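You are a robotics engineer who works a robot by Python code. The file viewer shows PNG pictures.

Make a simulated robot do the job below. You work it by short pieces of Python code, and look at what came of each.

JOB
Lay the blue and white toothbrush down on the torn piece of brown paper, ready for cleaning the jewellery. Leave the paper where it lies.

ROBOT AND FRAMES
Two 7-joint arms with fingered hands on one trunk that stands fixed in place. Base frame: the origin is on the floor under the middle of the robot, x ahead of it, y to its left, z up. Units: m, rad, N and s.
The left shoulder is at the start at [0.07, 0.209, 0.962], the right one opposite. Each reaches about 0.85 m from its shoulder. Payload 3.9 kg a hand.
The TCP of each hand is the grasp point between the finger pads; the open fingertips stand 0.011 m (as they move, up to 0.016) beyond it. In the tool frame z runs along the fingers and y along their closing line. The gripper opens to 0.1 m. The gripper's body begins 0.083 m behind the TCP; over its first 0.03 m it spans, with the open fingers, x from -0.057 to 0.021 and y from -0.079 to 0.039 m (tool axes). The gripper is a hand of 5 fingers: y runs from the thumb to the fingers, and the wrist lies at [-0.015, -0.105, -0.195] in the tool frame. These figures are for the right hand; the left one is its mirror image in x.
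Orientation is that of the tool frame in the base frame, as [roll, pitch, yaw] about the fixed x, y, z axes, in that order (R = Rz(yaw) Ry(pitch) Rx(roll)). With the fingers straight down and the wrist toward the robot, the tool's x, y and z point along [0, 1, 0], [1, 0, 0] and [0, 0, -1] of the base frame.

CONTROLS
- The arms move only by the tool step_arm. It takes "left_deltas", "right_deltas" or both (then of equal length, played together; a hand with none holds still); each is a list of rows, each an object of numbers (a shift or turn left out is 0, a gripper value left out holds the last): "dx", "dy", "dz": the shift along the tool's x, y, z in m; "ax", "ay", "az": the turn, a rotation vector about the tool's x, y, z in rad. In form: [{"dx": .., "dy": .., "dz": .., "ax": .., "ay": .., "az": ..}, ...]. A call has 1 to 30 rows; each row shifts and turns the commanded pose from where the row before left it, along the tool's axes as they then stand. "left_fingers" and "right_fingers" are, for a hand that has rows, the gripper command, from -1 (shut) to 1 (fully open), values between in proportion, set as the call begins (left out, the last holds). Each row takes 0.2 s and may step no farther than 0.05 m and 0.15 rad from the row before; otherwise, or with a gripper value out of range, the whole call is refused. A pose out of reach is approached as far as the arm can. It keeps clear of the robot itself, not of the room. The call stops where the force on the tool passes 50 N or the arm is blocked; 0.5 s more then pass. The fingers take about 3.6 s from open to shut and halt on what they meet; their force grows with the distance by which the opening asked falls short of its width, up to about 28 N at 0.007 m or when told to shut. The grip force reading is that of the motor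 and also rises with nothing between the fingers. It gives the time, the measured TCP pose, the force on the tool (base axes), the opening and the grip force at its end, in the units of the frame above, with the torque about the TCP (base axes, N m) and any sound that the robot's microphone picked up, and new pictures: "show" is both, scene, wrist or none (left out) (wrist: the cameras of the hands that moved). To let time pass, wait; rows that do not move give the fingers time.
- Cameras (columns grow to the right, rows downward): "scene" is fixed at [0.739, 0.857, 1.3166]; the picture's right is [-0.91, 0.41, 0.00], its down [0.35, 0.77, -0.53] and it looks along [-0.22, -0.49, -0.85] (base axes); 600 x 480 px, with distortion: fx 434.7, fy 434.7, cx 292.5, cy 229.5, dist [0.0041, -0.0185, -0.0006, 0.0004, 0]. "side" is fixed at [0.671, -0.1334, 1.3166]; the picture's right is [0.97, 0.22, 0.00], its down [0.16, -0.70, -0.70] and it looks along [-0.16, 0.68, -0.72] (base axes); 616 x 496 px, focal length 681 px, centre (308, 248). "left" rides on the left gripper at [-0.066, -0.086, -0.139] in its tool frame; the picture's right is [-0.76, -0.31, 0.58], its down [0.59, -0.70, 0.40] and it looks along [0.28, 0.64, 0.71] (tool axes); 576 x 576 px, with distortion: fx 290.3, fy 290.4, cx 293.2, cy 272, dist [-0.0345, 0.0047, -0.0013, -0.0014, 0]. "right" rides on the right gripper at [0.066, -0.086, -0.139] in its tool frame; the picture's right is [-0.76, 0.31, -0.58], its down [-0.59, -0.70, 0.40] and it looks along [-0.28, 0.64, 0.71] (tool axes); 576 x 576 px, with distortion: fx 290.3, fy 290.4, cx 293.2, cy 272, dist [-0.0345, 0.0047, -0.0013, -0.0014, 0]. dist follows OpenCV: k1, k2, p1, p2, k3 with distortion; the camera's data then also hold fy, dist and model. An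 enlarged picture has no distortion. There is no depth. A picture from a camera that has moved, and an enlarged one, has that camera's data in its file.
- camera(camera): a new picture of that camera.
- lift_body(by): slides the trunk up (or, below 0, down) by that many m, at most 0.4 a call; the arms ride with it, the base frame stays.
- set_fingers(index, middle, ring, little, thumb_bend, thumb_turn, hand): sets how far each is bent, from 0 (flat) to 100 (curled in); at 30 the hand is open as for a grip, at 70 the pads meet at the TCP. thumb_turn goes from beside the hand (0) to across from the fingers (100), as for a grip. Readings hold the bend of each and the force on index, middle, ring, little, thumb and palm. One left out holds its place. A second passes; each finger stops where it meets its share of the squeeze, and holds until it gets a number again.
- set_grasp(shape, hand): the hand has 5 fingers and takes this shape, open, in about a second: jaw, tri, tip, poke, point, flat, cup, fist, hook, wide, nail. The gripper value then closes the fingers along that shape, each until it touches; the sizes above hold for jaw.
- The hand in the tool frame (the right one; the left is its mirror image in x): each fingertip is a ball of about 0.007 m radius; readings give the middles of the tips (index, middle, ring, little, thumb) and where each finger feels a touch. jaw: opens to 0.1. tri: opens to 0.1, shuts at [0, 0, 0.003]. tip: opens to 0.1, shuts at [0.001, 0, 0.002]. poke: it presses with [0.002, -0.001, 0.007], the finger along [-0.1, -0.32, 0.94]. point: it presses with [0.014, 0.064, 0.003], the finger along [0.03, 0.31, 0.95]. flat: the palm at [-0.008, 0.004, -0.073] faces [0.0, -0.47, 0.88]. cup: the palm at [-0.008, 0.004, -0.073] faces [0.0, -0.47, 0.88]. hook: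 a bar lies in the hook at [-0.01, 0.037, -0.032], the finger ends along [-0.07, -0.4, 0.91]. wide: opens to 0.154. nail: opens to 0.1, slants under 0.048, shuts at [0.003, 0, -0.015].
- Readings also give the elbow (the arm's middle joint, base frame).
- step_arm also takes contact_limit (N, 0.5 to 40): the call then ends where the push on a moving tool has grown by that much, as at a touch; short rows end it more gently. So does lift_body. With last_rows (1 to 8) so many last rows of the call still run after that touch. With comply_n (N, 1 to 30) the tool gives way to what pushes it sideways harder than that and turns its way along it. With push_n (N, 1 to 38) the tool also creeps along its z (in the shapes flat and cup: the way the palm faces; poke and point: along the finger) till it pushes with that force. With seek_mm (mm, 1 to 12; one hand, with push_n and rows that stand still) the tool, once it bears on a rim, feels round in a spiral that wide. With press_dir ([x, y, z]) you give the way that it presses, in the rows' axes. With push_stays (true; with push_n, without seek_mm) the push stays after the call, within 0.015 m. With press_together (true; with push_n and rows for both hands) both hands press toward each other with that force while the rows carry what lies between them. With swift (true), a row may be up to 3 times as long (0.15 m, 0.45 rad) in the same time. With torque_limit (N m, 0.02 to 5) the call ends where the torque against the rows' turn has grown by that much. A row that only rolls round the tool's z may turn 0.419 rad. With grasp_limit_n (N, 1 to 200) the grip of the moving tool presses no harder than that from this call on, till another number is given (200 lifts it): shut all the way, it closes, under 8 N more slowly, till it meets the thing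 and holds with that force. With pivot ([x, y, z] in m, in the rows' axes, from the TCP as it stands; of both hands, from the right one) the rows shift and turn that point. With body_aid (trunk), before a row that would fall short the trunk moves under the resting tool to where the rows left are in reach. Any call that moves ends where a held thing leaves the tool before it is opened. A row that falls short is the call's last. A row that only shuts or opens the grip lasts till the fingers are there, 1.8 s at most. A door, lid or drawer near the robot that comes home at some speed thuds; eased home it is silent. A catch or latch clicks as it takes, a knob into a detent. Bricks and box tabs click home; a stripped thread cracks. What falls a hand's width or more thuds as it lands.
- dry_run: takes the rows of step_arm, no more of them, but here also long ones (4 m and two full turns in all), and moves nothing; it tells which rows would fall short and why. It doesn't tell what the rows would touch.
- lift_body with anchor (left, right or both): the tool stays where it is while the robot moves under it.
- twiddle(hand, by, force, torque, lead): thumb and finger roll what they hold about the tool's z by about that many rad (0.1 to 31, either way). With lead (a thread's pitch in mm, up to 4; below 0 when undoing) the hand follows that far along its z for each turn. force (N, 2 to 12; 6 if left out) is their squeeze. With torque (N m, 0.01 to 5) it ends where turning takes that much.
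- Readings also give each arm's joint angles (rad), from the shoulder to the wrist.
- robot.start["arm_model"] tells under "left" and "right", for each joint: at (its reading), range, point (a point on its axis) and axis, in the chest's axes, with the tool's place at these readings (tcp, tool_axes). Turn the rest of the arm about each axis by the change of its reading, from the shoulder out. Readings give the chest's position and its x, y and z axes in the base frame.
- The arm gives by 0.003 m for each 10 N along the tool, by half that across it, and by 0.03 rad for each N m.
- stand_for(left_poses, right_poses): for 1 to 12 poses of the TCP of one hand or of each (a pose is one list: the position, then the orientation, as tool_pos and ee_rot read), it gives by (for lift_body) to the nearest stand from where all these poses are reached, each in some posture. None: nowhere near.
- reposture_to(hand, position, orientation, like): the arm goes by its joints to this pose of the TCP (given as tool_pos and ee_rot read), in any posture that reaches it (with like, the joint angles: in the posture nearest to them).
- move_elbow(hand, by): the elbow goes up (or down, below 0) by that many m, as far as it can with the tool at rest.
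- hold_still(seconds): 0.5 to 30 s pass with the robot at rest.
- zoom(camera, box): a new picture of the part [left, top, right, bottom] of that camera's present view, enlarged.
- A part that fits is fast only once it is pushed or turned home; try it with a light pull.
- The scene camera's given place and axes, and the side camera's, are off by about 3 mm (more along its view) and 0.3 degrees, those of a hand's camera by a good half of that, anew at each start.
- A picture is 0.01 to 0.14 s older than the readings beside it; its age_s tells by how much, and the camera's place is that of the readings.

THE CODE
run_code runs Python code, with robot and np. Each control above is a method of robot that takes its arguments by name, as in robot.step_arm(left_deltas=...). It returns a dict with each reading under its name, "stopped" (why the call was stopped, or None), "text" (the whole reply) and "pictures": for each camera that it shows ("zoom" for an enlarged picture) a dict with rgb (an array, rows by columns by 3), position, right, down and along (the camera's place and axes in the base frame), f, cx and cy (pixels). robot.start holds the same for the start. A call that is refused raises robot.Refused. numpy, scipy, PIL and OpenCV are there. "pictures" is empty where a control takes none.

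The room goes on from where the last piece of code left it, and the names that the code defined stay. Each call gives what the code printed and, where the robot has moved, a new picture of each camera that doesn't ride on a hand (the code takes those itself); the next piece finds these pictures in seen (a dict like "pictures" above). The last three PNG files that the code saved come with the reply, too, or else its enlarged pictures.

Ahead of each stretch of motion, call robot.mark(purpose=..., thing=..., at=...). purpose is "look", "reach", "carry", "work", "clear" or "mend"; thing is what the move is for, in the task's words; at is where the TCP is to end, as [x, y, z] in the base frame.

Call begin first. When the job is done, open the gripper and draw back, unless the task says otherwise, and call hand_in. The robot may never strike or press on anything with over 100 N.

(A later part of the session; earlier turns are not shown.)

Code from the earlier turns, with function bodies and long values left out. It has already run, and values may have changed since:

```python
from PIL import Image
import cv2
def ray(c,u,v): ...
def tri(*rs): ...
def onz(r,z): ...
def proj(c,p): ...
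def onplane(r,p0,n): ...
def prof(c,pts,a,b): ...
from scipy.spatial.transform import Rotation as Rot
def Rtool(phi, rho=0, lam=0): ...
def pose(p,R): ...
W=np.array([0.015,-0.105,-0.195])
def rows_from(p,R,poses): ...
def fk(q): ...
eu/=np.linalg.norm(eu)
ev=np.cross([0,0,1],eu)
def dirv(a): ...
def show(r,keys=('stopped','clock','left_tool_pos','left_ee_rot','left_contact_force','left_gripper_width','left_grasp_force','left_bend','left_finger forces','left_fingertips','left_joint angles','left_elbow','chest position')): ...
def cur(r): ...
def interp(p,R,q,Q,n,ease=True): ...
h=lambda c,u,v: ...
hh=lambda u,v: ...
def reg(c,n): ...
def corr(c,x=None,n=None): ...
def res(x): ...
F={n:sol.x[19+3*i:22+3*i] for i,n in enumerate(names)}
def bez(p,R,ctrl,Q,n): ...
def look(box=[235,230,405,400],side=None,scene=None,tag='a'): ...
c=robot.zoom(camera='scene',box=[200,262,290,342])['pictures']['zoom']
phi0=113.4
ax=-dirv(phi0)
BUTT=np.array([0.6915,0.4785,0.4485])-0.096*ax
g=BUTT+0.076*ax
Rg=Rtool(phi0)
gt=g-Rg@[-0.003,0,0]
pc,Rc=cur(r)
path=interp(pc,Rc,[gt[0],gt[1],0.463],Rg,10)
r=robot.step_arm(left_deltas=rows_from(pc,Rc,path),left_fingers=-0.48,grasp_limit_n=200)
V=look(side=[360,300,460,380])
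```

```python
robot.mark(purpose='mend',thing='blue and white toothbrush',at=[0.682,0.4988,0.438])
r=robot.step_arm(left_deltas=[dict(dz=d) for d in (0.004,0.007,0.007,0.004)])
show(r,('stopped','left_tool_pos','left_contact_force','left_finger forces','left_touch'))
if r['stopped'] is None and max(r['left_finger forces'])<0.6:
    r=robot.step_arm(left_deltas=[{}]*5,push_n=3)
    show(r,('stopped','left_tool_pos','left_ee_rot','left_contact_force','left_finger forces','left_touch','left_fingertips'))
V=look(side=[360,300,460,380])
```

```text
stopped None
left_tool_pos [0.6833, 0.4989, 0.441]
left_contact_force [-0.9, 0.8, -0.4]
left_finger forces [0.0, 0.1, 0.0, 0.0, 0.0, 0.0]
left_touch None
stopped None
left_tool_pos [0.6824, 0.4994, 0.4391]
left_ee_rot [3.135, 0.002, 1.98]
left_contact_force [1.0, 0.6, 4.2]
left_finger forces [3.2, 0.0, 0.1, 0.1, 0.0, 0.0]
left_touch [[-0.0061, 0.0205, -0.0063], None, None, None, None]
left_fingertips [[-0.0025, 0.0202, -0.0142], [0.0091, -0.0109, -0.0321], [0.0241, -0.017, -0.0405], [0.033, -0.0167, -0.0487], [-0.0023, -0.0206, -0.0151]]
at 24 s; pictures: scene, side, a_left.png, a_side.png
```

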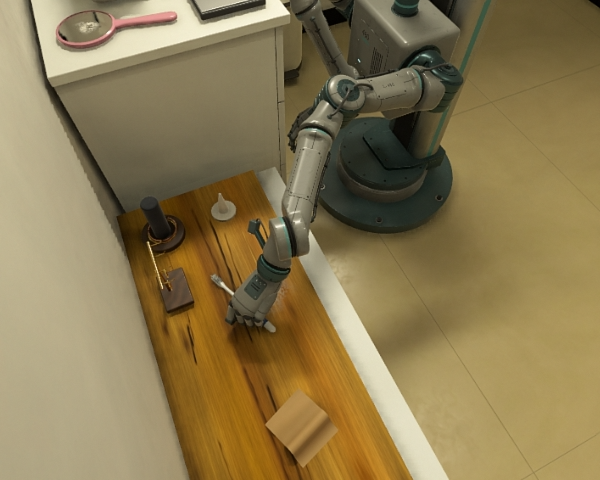

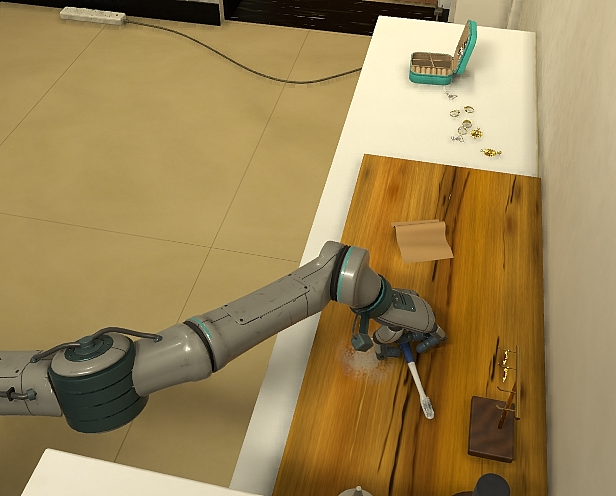

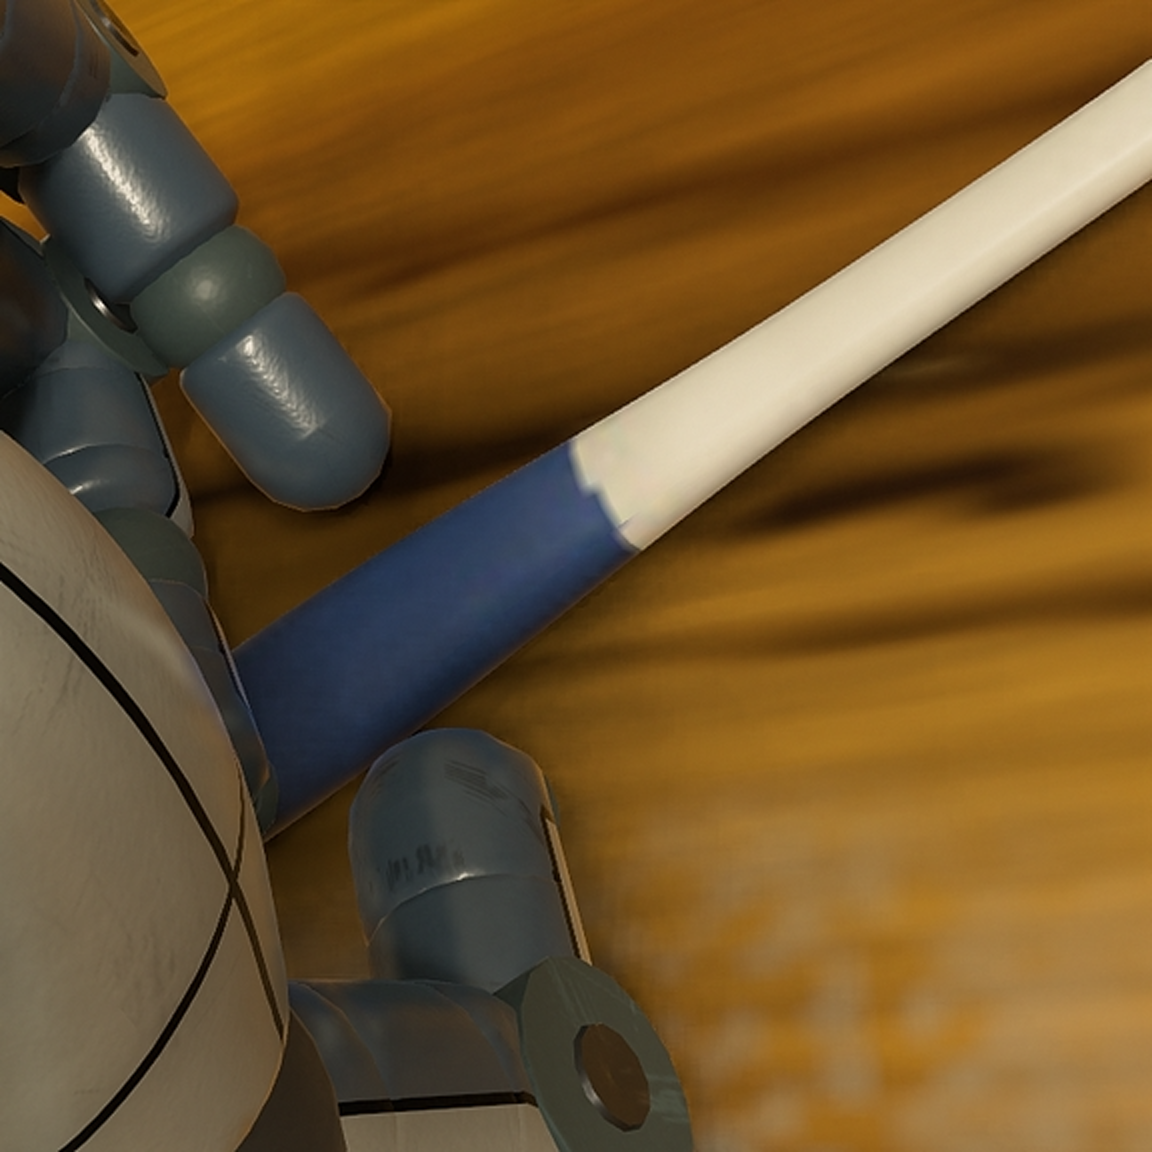

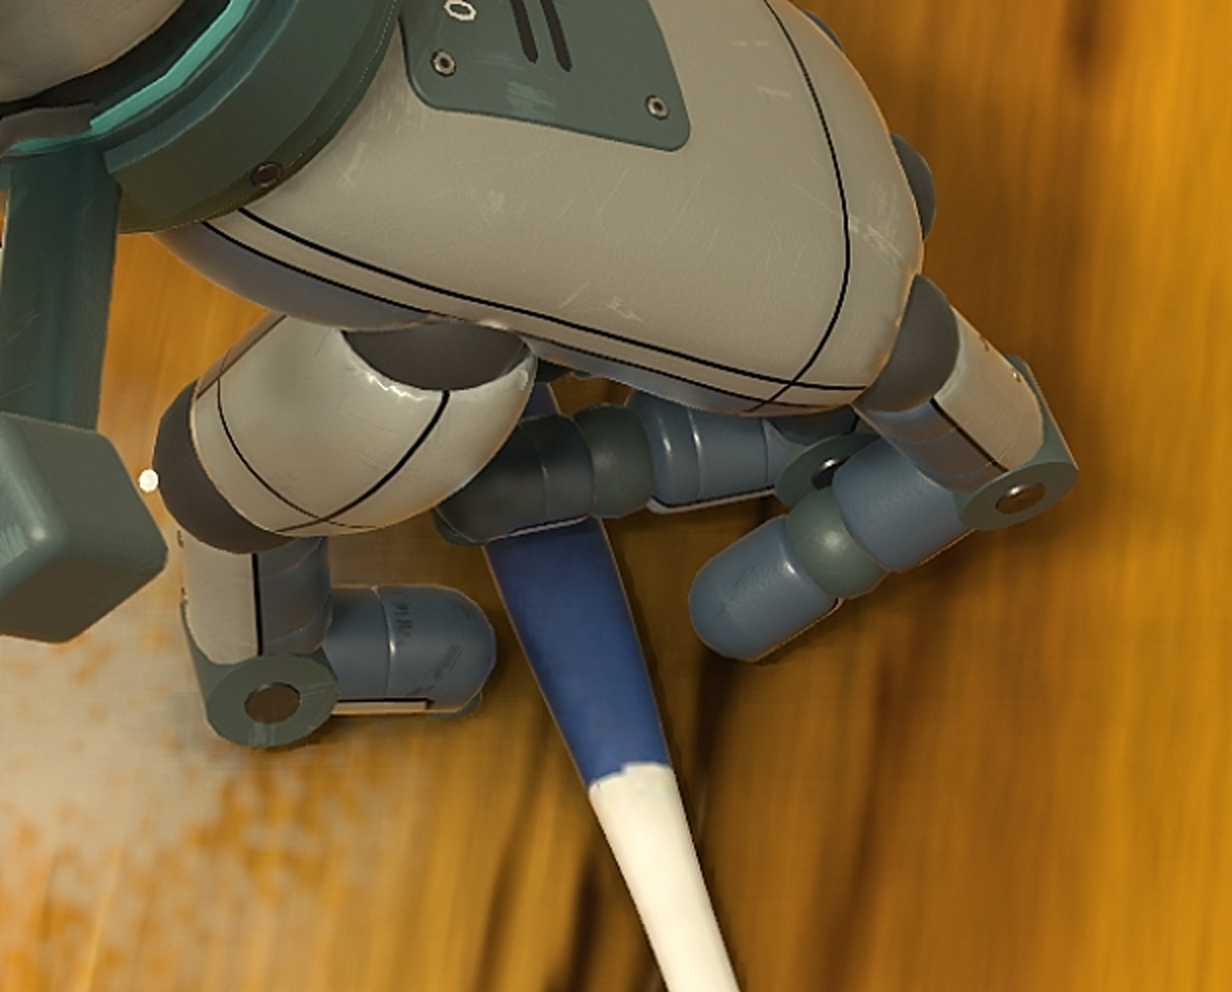

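```python
r=robot.step_arm(left_deltas=[{}],left_fingers=-1,grasp_limit_n=5,push_n=3)
show(r);print(r.get('left_touch'))
V=look(box=[245,270,345,370],side=[360,300,460,380])
```

```text
stopped None
clock 25.1
left_tool_pos [0.6824, 0.4978, 0.4378]
left_ee_rot [3.136, 0.002, 1.979]
left_contact_force [-1.5, 0.4, 2.1]
left_gripper_width 0.0083
left_grasp_force 4.8
left_bend [76.0, 94.0, 96.0, 99.0, 47.0, 100.0]
left_finger forces [5.4, 0.1, 0.1, 0.0, 6.5, 0.0]
left_fingertips [[-0.0029, 0.0111, -0.0163], [0.0091, -0.014, -0.0368], [0.0239, -0.0173, -0.0459], [0.032, -0.0163, -0.0536], [-0.0032, -0.0137, -0.0158]]
left_joint angles [1.833, -0.049, -1.232, 1.031, -1.857, 1.038, 2.201]
left_elbow [0.3521, 0.2246, 0.6634]
chest position [0.0002, -0.0, 0.5998]
[[-0.0033, 0.0065, -0.0151], None, None, None, [-0.003, -0.0069, -0.0122]]
at 25 s; pictures: scene, side, a_left.png, a_side.png
```

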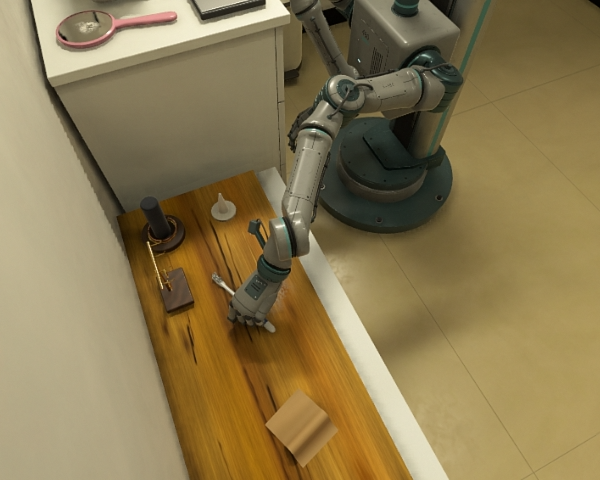

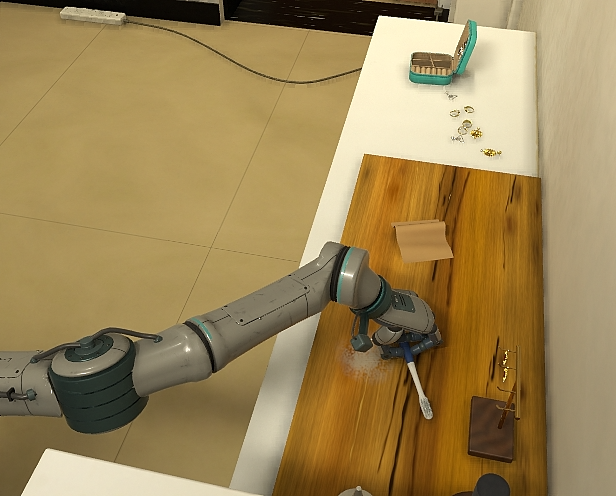

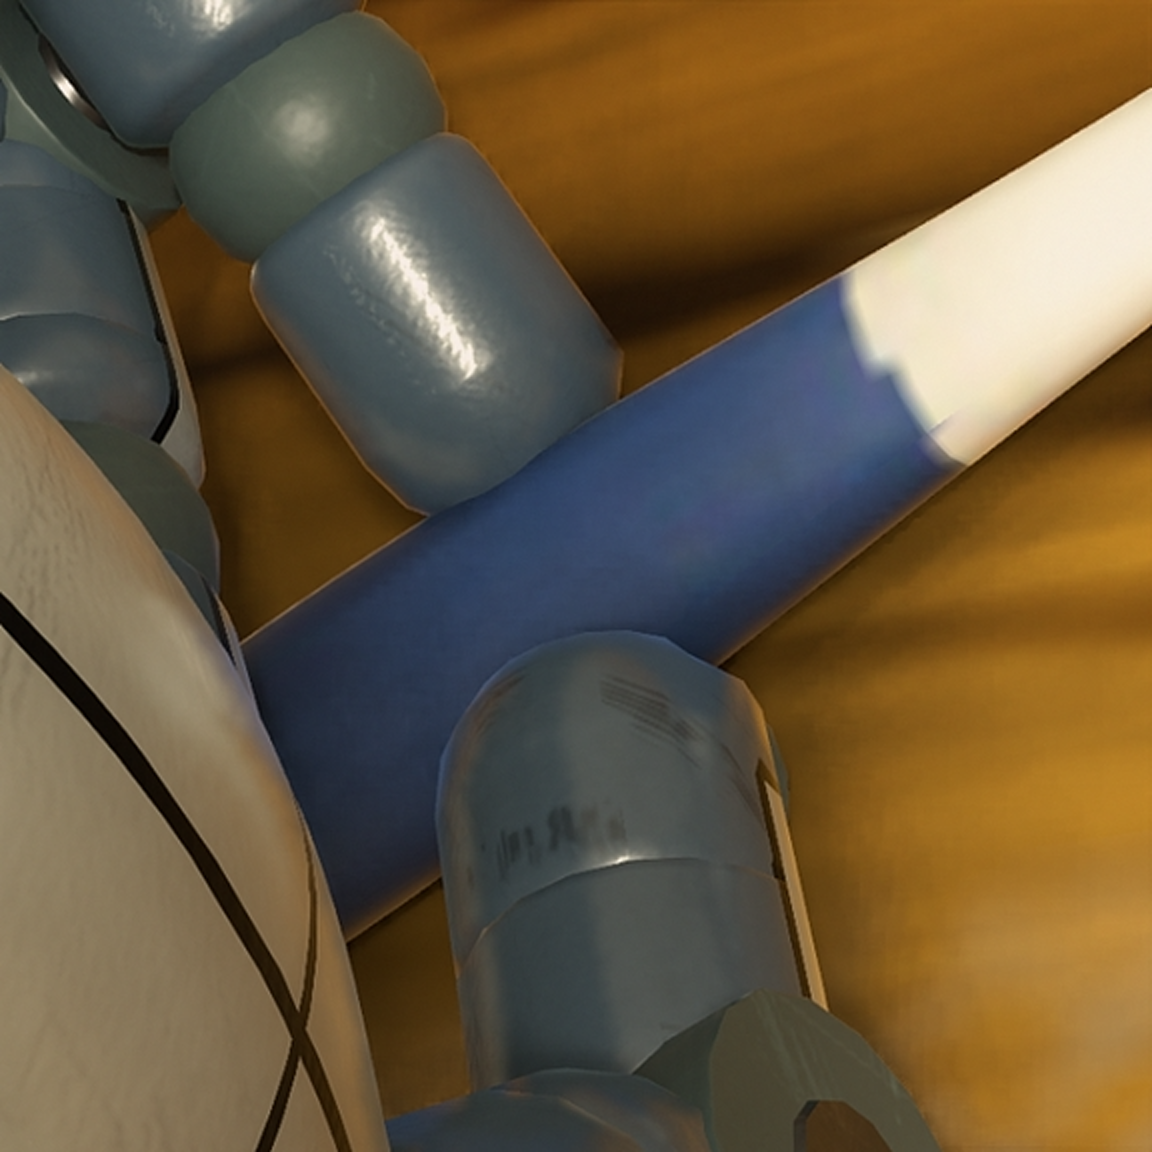

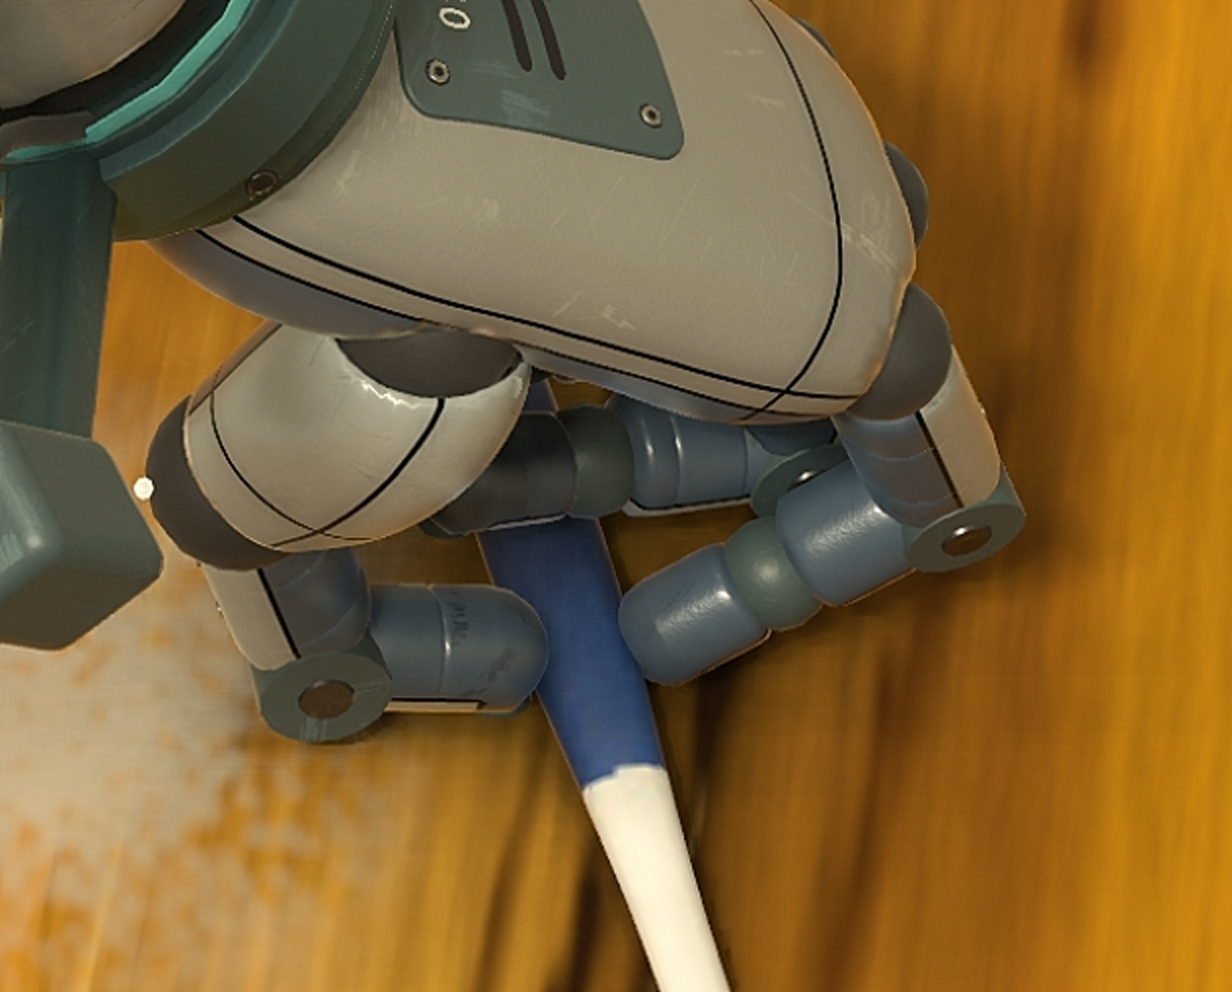

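```python
robot.mark(purpose='carry',thing='blue and white toothbrush',at=[0.675,0.748,0.455])
r=robot.step_arm(left_deltas=[dict(dz=d) for d in (-0.005,-0.008,-0.007)])
show(r);print(r.get('left_touch'))
V=look(box=[235,130,515,410],side=[350,300,480,430],scene=[200,262,290,342])
```

```text
stopped None
clock 26.1
left_tool_pos [0.6824, 0.4981, 0.4548]
left_ee_rot [3.138, 0.002, 1.979]
left_contact_force [0.7, -0.2, -0.4]
left_gripper_width 0.0069
left_grasp_force 4.4
left_bend [76.0, 100.0, 100.0, 100.0, 47.0, 100.0]
left_finger forces [4.2, 0.1, 0.0, 0.0, 4.0, 0.0]
left_fingertips [[-0.0034, 0.0098, -0.0168], [0.0084, -0.0157, -0.0462], [0.0225, -0.0188, -0.0522], [0.0323, -0.0172, -0.0605], [-0.0028, -0.011, -0.0152]]
left_joint angles [1.855, -0.051, -1.253, 1.021, -1.888, 1.075, 2.211]
left_elbow [0.3508, 0.2223, 0.6725]
chest position [0.0004, 0.0001, 0.5998]
[[-0.0037, 0.0057, -0.0147], None, None, None, [-0.002, -0.0065, -0.0112]]
at 26 s; pictures: scene, side, a_left.png, a_side.png, a_scene.png
```

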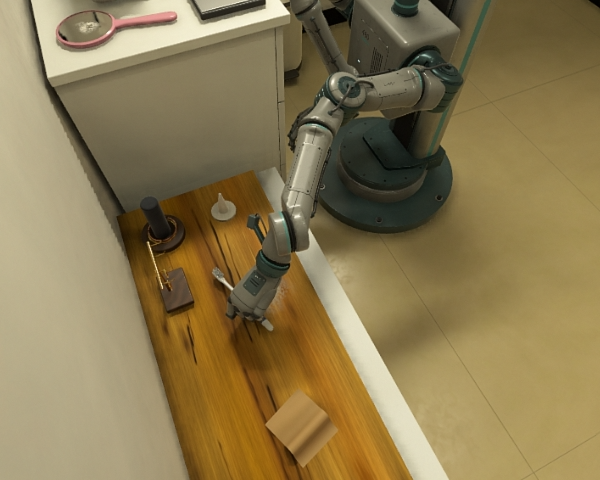

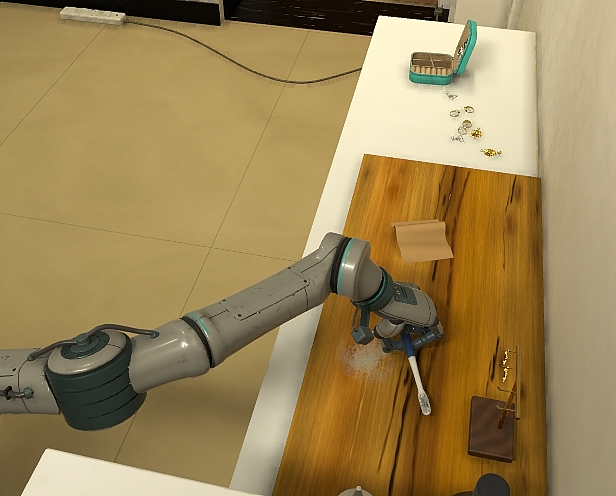

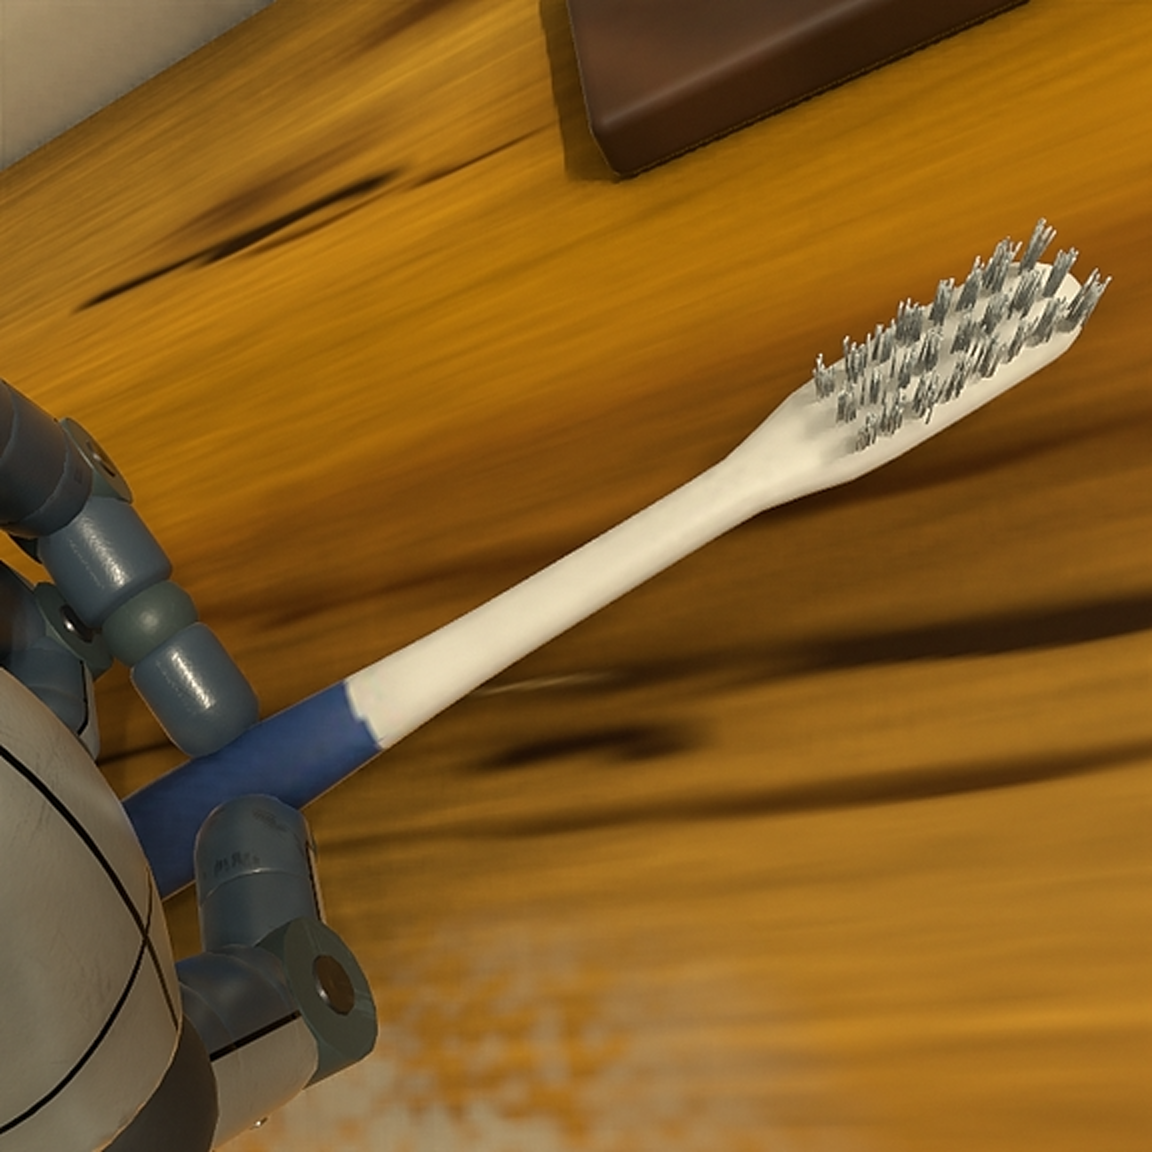

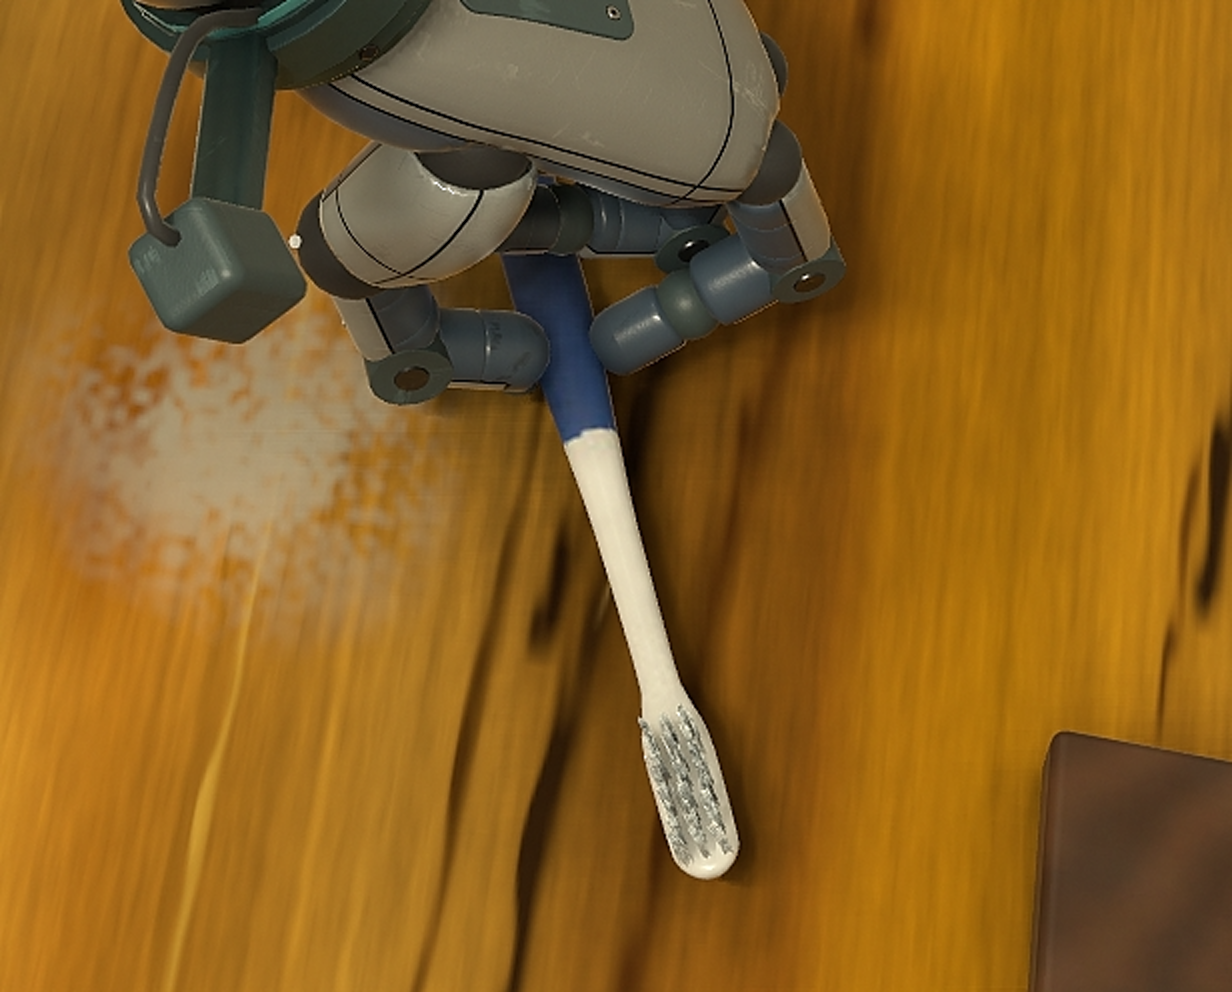

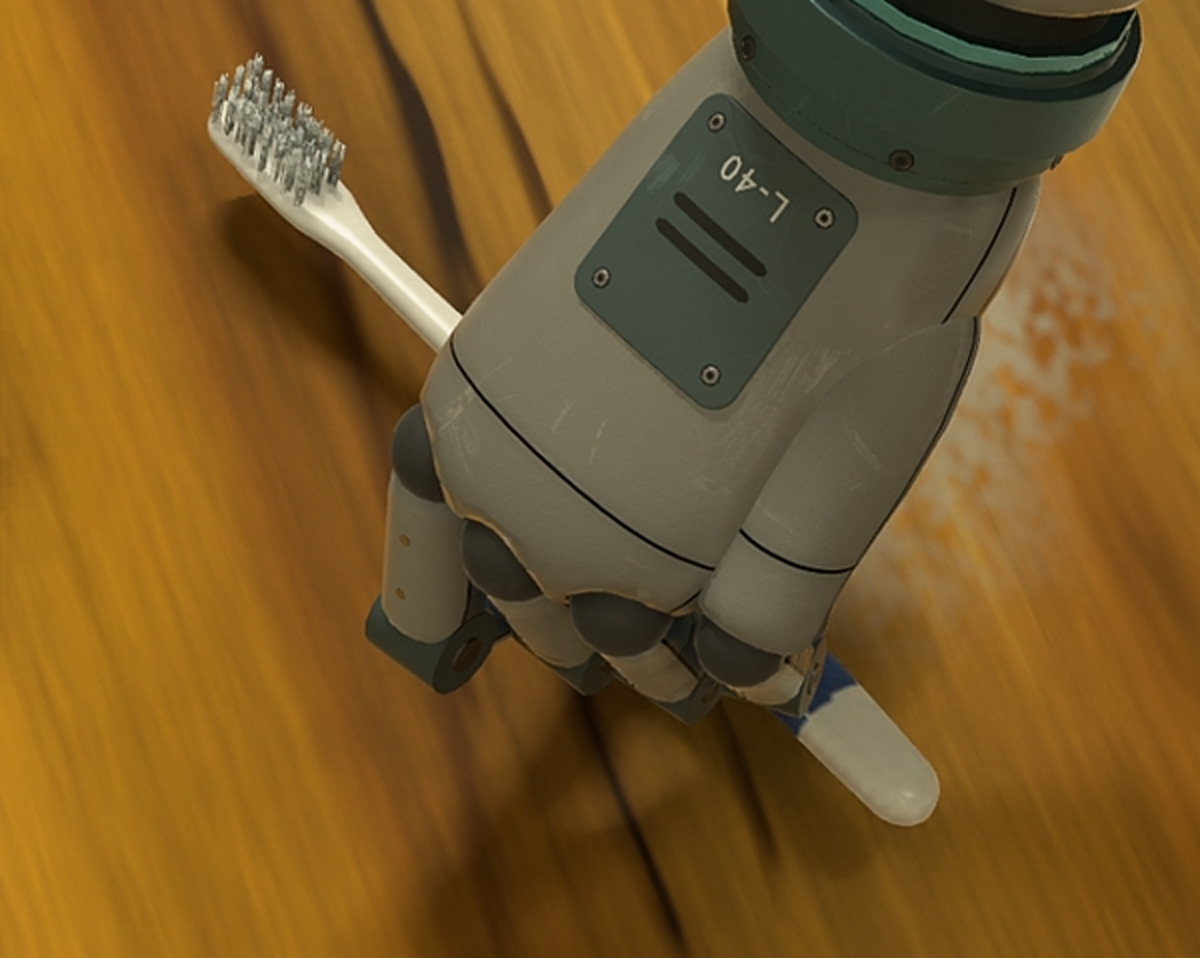

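```python
pc,Rc=cur(r)
loc=lambda p: Rc.T@(p-pc)
for n,obs in [('head end',[('left',1068,290),('side',711,872),('scene',222,108)]),('neck',[('left',738,487),('side',660,688),('scene',360,243)]),('blue neck',[('left',364,714),('side',592,443)]),('bristle tip mid',[('left',1069,249),('side',703,848),('scene',241,68)])]:
    p,e=tri(*[h(V[c],u,v) for c,u,v in obs]);print(n,p,loc(p),np.array(e))
for z in (0.464,0.467,0.47):
    p=onz(h(V['scene'],930,818),z);print('butt',p,loc(p))
NL=F['NL'].copy()
uv=lambda p:np.array([(p-NL)@eu,(p-NL)@ev,p[2]-0.4445])
```

```text
head end [0.7243 0.388  0.4614] [-0.1177 -0.0052 -0.0064] [0.0003 0.0005 0.0002]
neck [0.7106 0.4249 0.4628] [-0.0784 -0.0031 -0.0078] [0.0003 0.0006 0.0005]
blue neck [0.6918 0.477  0.464 ] [-0.0231  0.0002 -0.0091] [0. 0.]
bristle tip mid [0.7206 0.3873 0.4719] [-0.1169 -0.0088 -0.0169] [0.0009 0.0017 0.0021]
butt [0.6578 0.5661 0.464 ] [ 0.0722  0.0045 -0.0093]
butt [0.6581 0.5671 0.467 ] [ 0.073   0.0052 -0.0123]
butt [0.6584 0.5681 0.47  ] [ 0.0738  0.0058 -0.0153]
at 26 s; pictures: none, as the robot has not moved
```

```python
p,e=tri(h(V['left'],333,985),h(V['side'],411,377));IP=loc(p)+[0.008,0,0];print('IP',IP,e)
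Bt=np.array([0.073,0.005,-0.012]);Ht=np.array([-0.1177,-0.0052,-0.0064])
def place(phi,rho,pitch,uc,dX,zX=0.4715,vc=0.0725,Bt=Bt,Ht=Ht):
    a=(Bt-Ht)/np.linalg.norm(Bt-Ht)
    A=Rot.align_vectors([[1,0,0]],[a])[0].as_matrix()
    R=Rtool(phi,rho,-pitch)@A
    Xp=NL+uc*eu+vc*ev;Xp[2]=zX
    return Xp-R@(Bt-dX*a),R,a
for phi,rho,uc in [(128,30,0.03),(128,32,0.032),(128,34,0.034),(123,32,0.032),(133,32,0.032)]:
    T,Rp,a=place(phi,rho,9,uc,0.056)
    w=T+Rp@W
    print(phi,rho,uc,'T',T,'reach',round(np.linalg.norm(w-[0.07,0.2087,0.6]),4))
    print('   butt',uv(T+Rp@Bt),'grip',uv(T+Rp@(Bt-0.076*a)),'mid',uv(T+Rp@(Bt+Ht)/2),'head',uv(T+Rp@Ht))
    print('   thumb',uv(T+Rp@r['left_fingertips'][4]),'IP',uv(T+Rp@IP),'cam',uv(T+Rp@[-0.066,-0.086,-0.139]))
    path=bez(pc,Rc,[pc+[0,0.03,0.02],T+[0,-0.05,0.022],T+[0,0,0.012]],Rp,18)
    d=robot.dry_run(left_deltas=rows_from(pc,Rc,path+[(T,Rp)]));print('  ',d['text'].split('\n')[0])
T,Rp,a=place(128,32,9,0.032,0.056)
path=bez(pc,Rc,[pc+[0,0.03,0.02],T+[0,-0.05,0.022],T+[0,0,0.012]],Rp,18)
for q,Q in path: print(uv(q+Q@Bt),uv(q+Q@Ht),uv(q+Q@IP),round(np.linalg.norm(q+Q@W-[0.07,0.2087,0.6]),4))
```

```text
IP [-0.0016 -0.0342 -0.0212] [np.float64(0.00029193130711279797), np.float64(0.00029193130711279114)]
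128 30 0.03 T [0.6712 0.7545 0.4598] reach 0.6239
   butt [0.013  0.1251 0.0358] grip [0.0361 0.0537 0.0239] mid [0.042  0.0354 0.0208] head [ 0.071  -0.0544  0.0059]
   thumb [0.0237 0.0495 0.0226] IP [0.0014 0.0435 0.0162] cam [-0.0723 -0.0594  0.0847]
   every row is in reach
128 32 0.032 T [0.6734 0.7553 0.4599] reach 0.6225
   butt [0.015  0.1251 0.0358] grip [0.0381 0.0537 0.0239] mid [0.044  0.0354 0.0208] head [ 0.073  -0.0544  0.0059]
   thumb [0.0258 0.0496 0.0221] IP [0.0036 0.0438 0.015 ] cam [-0.0728 -0.0595  0.08  ]
   every row is in reach
128 34 0.034 T [0.6755 0.7562 0.4601] reach 0.6215
   butt [0.017  0.1251 0.0358] grip [0.0401 0.0537 0.0239] mid [0.046  0.0354 0.0208] head [ 0.075  -0.0544  0.0059]
   thumb [0.0278 0.0497 0.0217] IP [0.0059 0.044  0.0137] cam [-0.0732 -0.0594  0.0751]
   every row is in reach
123 32 0.032 T [0.6725 0.7542 0.4599] reach 0.6234
   butt [0.0196 0.1264 0.0358] grip [0.0364 0.0532 0.0239] mid [0.0407 0.0344 0.0208] head [ 0.0618 -0.0575  0.0059]
   thumb [0.0238 0.0502 0.0221] IP [0.0012 0.0463 0.015 ] cam [-0.0839 -0.0498  0.08  ]
   every row is in reach
133 32 0.032 T [0.6742 0.7565 0.4599] reach 0.6235
   butt [0.0105 0.1234 0.0358] grip [0.0397 0.0543 0.0239] mid [0.0472 0.0365 0.0208] head [ 0.084  -0.0504  0.0059]
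   thumb [0.0278 0.0491 0.0221] IP [0.0063 0.0414 0.015 ] cam [-0.0609 -0.0681  0.08  ]
   every row is in reach
[-0.0381 -0.1121  0.0227] [-0.0368 -0.3031  0.0172] [-0.0728 -0.1889  0.0317] 0.5741
[-0.0378 -0.1099  0.0244] [-0.0355 -0.3009  0.018 ] [-0.0722 -0.187   0.0325] 0.5727
[-0.0372 -0.1055  0.0271] [-0.0329 -0.2963  0.0192] [-0.071  -0.1829  0.0339] 0.5707
[-0.0358 -0.0979  0.0304] [-0.029  -0.2885  0.0207] [-0.0688 -0.1757  0.0356] 0.5689
[-0.0335 -0.0862  0.0343] [-0.0234 -0.2766  0.0223] [-0.0655 -0.1647  0.0373] 0.5678
[-0.0301 -0.0701  0.0382] [-0.016  -0.2601  0.0238] [-0.0607 -0.1492  0.0389] 0.568
[-0.0255 -0.0497  0.0421] [-0.0071 -0.2392  0.0251] [-0.0545 -0.1293  0.0402] 0.5702
[-0.0199 -0.0258  0.0455] [ 0.0032 -0.2145  0.0261] [-0.0472 -0.106   0.0409] 0.5743
[-0.0138  0.0002  0.0482] [ 0.0144 -0.1875  0.0265] [-0.039  -0.0804  0.0409] 0.5804
[-0.0075  0.0266  0.0501] [ 0.0257 -0.1601  0.0264] [-0.0306 -0.0544  0.0402] 0.5879
[-0.0016  0.0515  0.0512] [ 0.0366 -0.1339  0.0257] [-0.0225 -0.0297  0.0389] 0.5959
[0.0036 0.0735 0.0515] [ 0.0466 -0.1107  0.0246] [-0.0152 -0.0079  0.037 ] 0.6035
[0.0078 0.0915 0.0512] [ 0.055  -0.0914  0.0232] [-0.009   0.0101  0.0348] 0.6101
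[0.0108 0.1053 0.0504] [ 0.0618 -0.0766  0.0217] [-0.0041  0.0238  0.0325] 0.6151
[0.0129 0.1148 0.0495] [ 0.0669 -0.0661  0.0202] [-0.0005  0.0334  0.0303] 0.6186
[0.0142 0.1209 0.0486] [ 0.0704 -0.0593  0.019 ] [0.0019 0.0395 0.0285] 0.6207
[0.0148 0.1241 0.048 ] [ 0.0724 -0.0556  0.0182] [0.0032 0.0427 0.0274] 0.6218
[0.015  0.1251 0.0478] [ 0.073  -0.0544  0.0179] [0.0036 0.0438 0.027 ] 0.6221
at 26 s; pictures: scene, side
```

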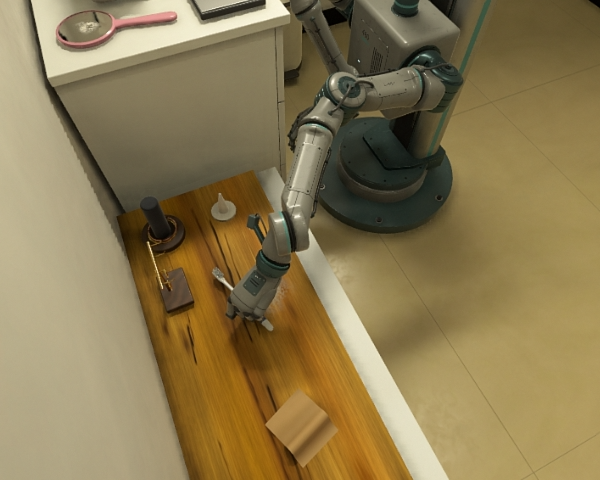

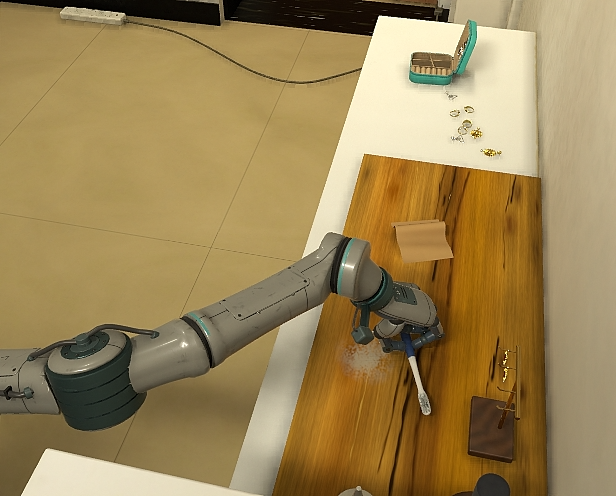

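```python
T,Rp,a=place(128,32,9,0.031,0.056)
robot.mark(purpose='carry',thing='blue and white toothbrush',at=[float(v) for v in T])
path=bez(pc,Rc,[pc+[0,0.03,0.016],T+[0,-0.05,0.018],T+[0,0,0.011]],Rp,16)
r=robot.step_arm(left_deltas=rows_from(pc,Rc,path))
show(r);print(r.get('left_touch'),T)
V=look(box=[215,130,515,430],side=[375,195,485,305],scene=[250,345,370,480])
```

```text
stopped None
clock 29.7
left_tool_pos [0.6725, 0.7562, 0.4731]
left_ee_rot [2.581, -0.107, 2.262]
left_contact_force [0.1, 0.1, -0.4]
left_gripper_width 0.0068
left_grasp_force 4.7
left_bend [76.0, 100.0, 100.0, 100.0, 47.0, 100.0]
left_finger forces [4.2, 0.1, 0.0, 0.0, 3.9, 0.0]
left_fingertips [[-0.0034, 0.0098, -0.0168], [0.0076, -0.0158, -0.047], [0.0226, -0.0189, -0.0524], [0.032, -0.0171, -0.0605], [-0.0028, -0.011, -0.0152]]
left_joint angles [1.66, 0.522, -1.204, 0.473, -1.377, 0.38, 2.183]
left_elbow [0.3055, 0.3743, 0.6116]
chest position [0.0004, 0.0001, 0.5998]
[[-0.004, 0.0057, -0.0136], None, None, None, [-0.0012, -0.0058, -0.0108]] [0.6724 0.755  0.4599]
at 30 s; pictures: scene, side, a_left.png, a_side.png, a_scene.png
```

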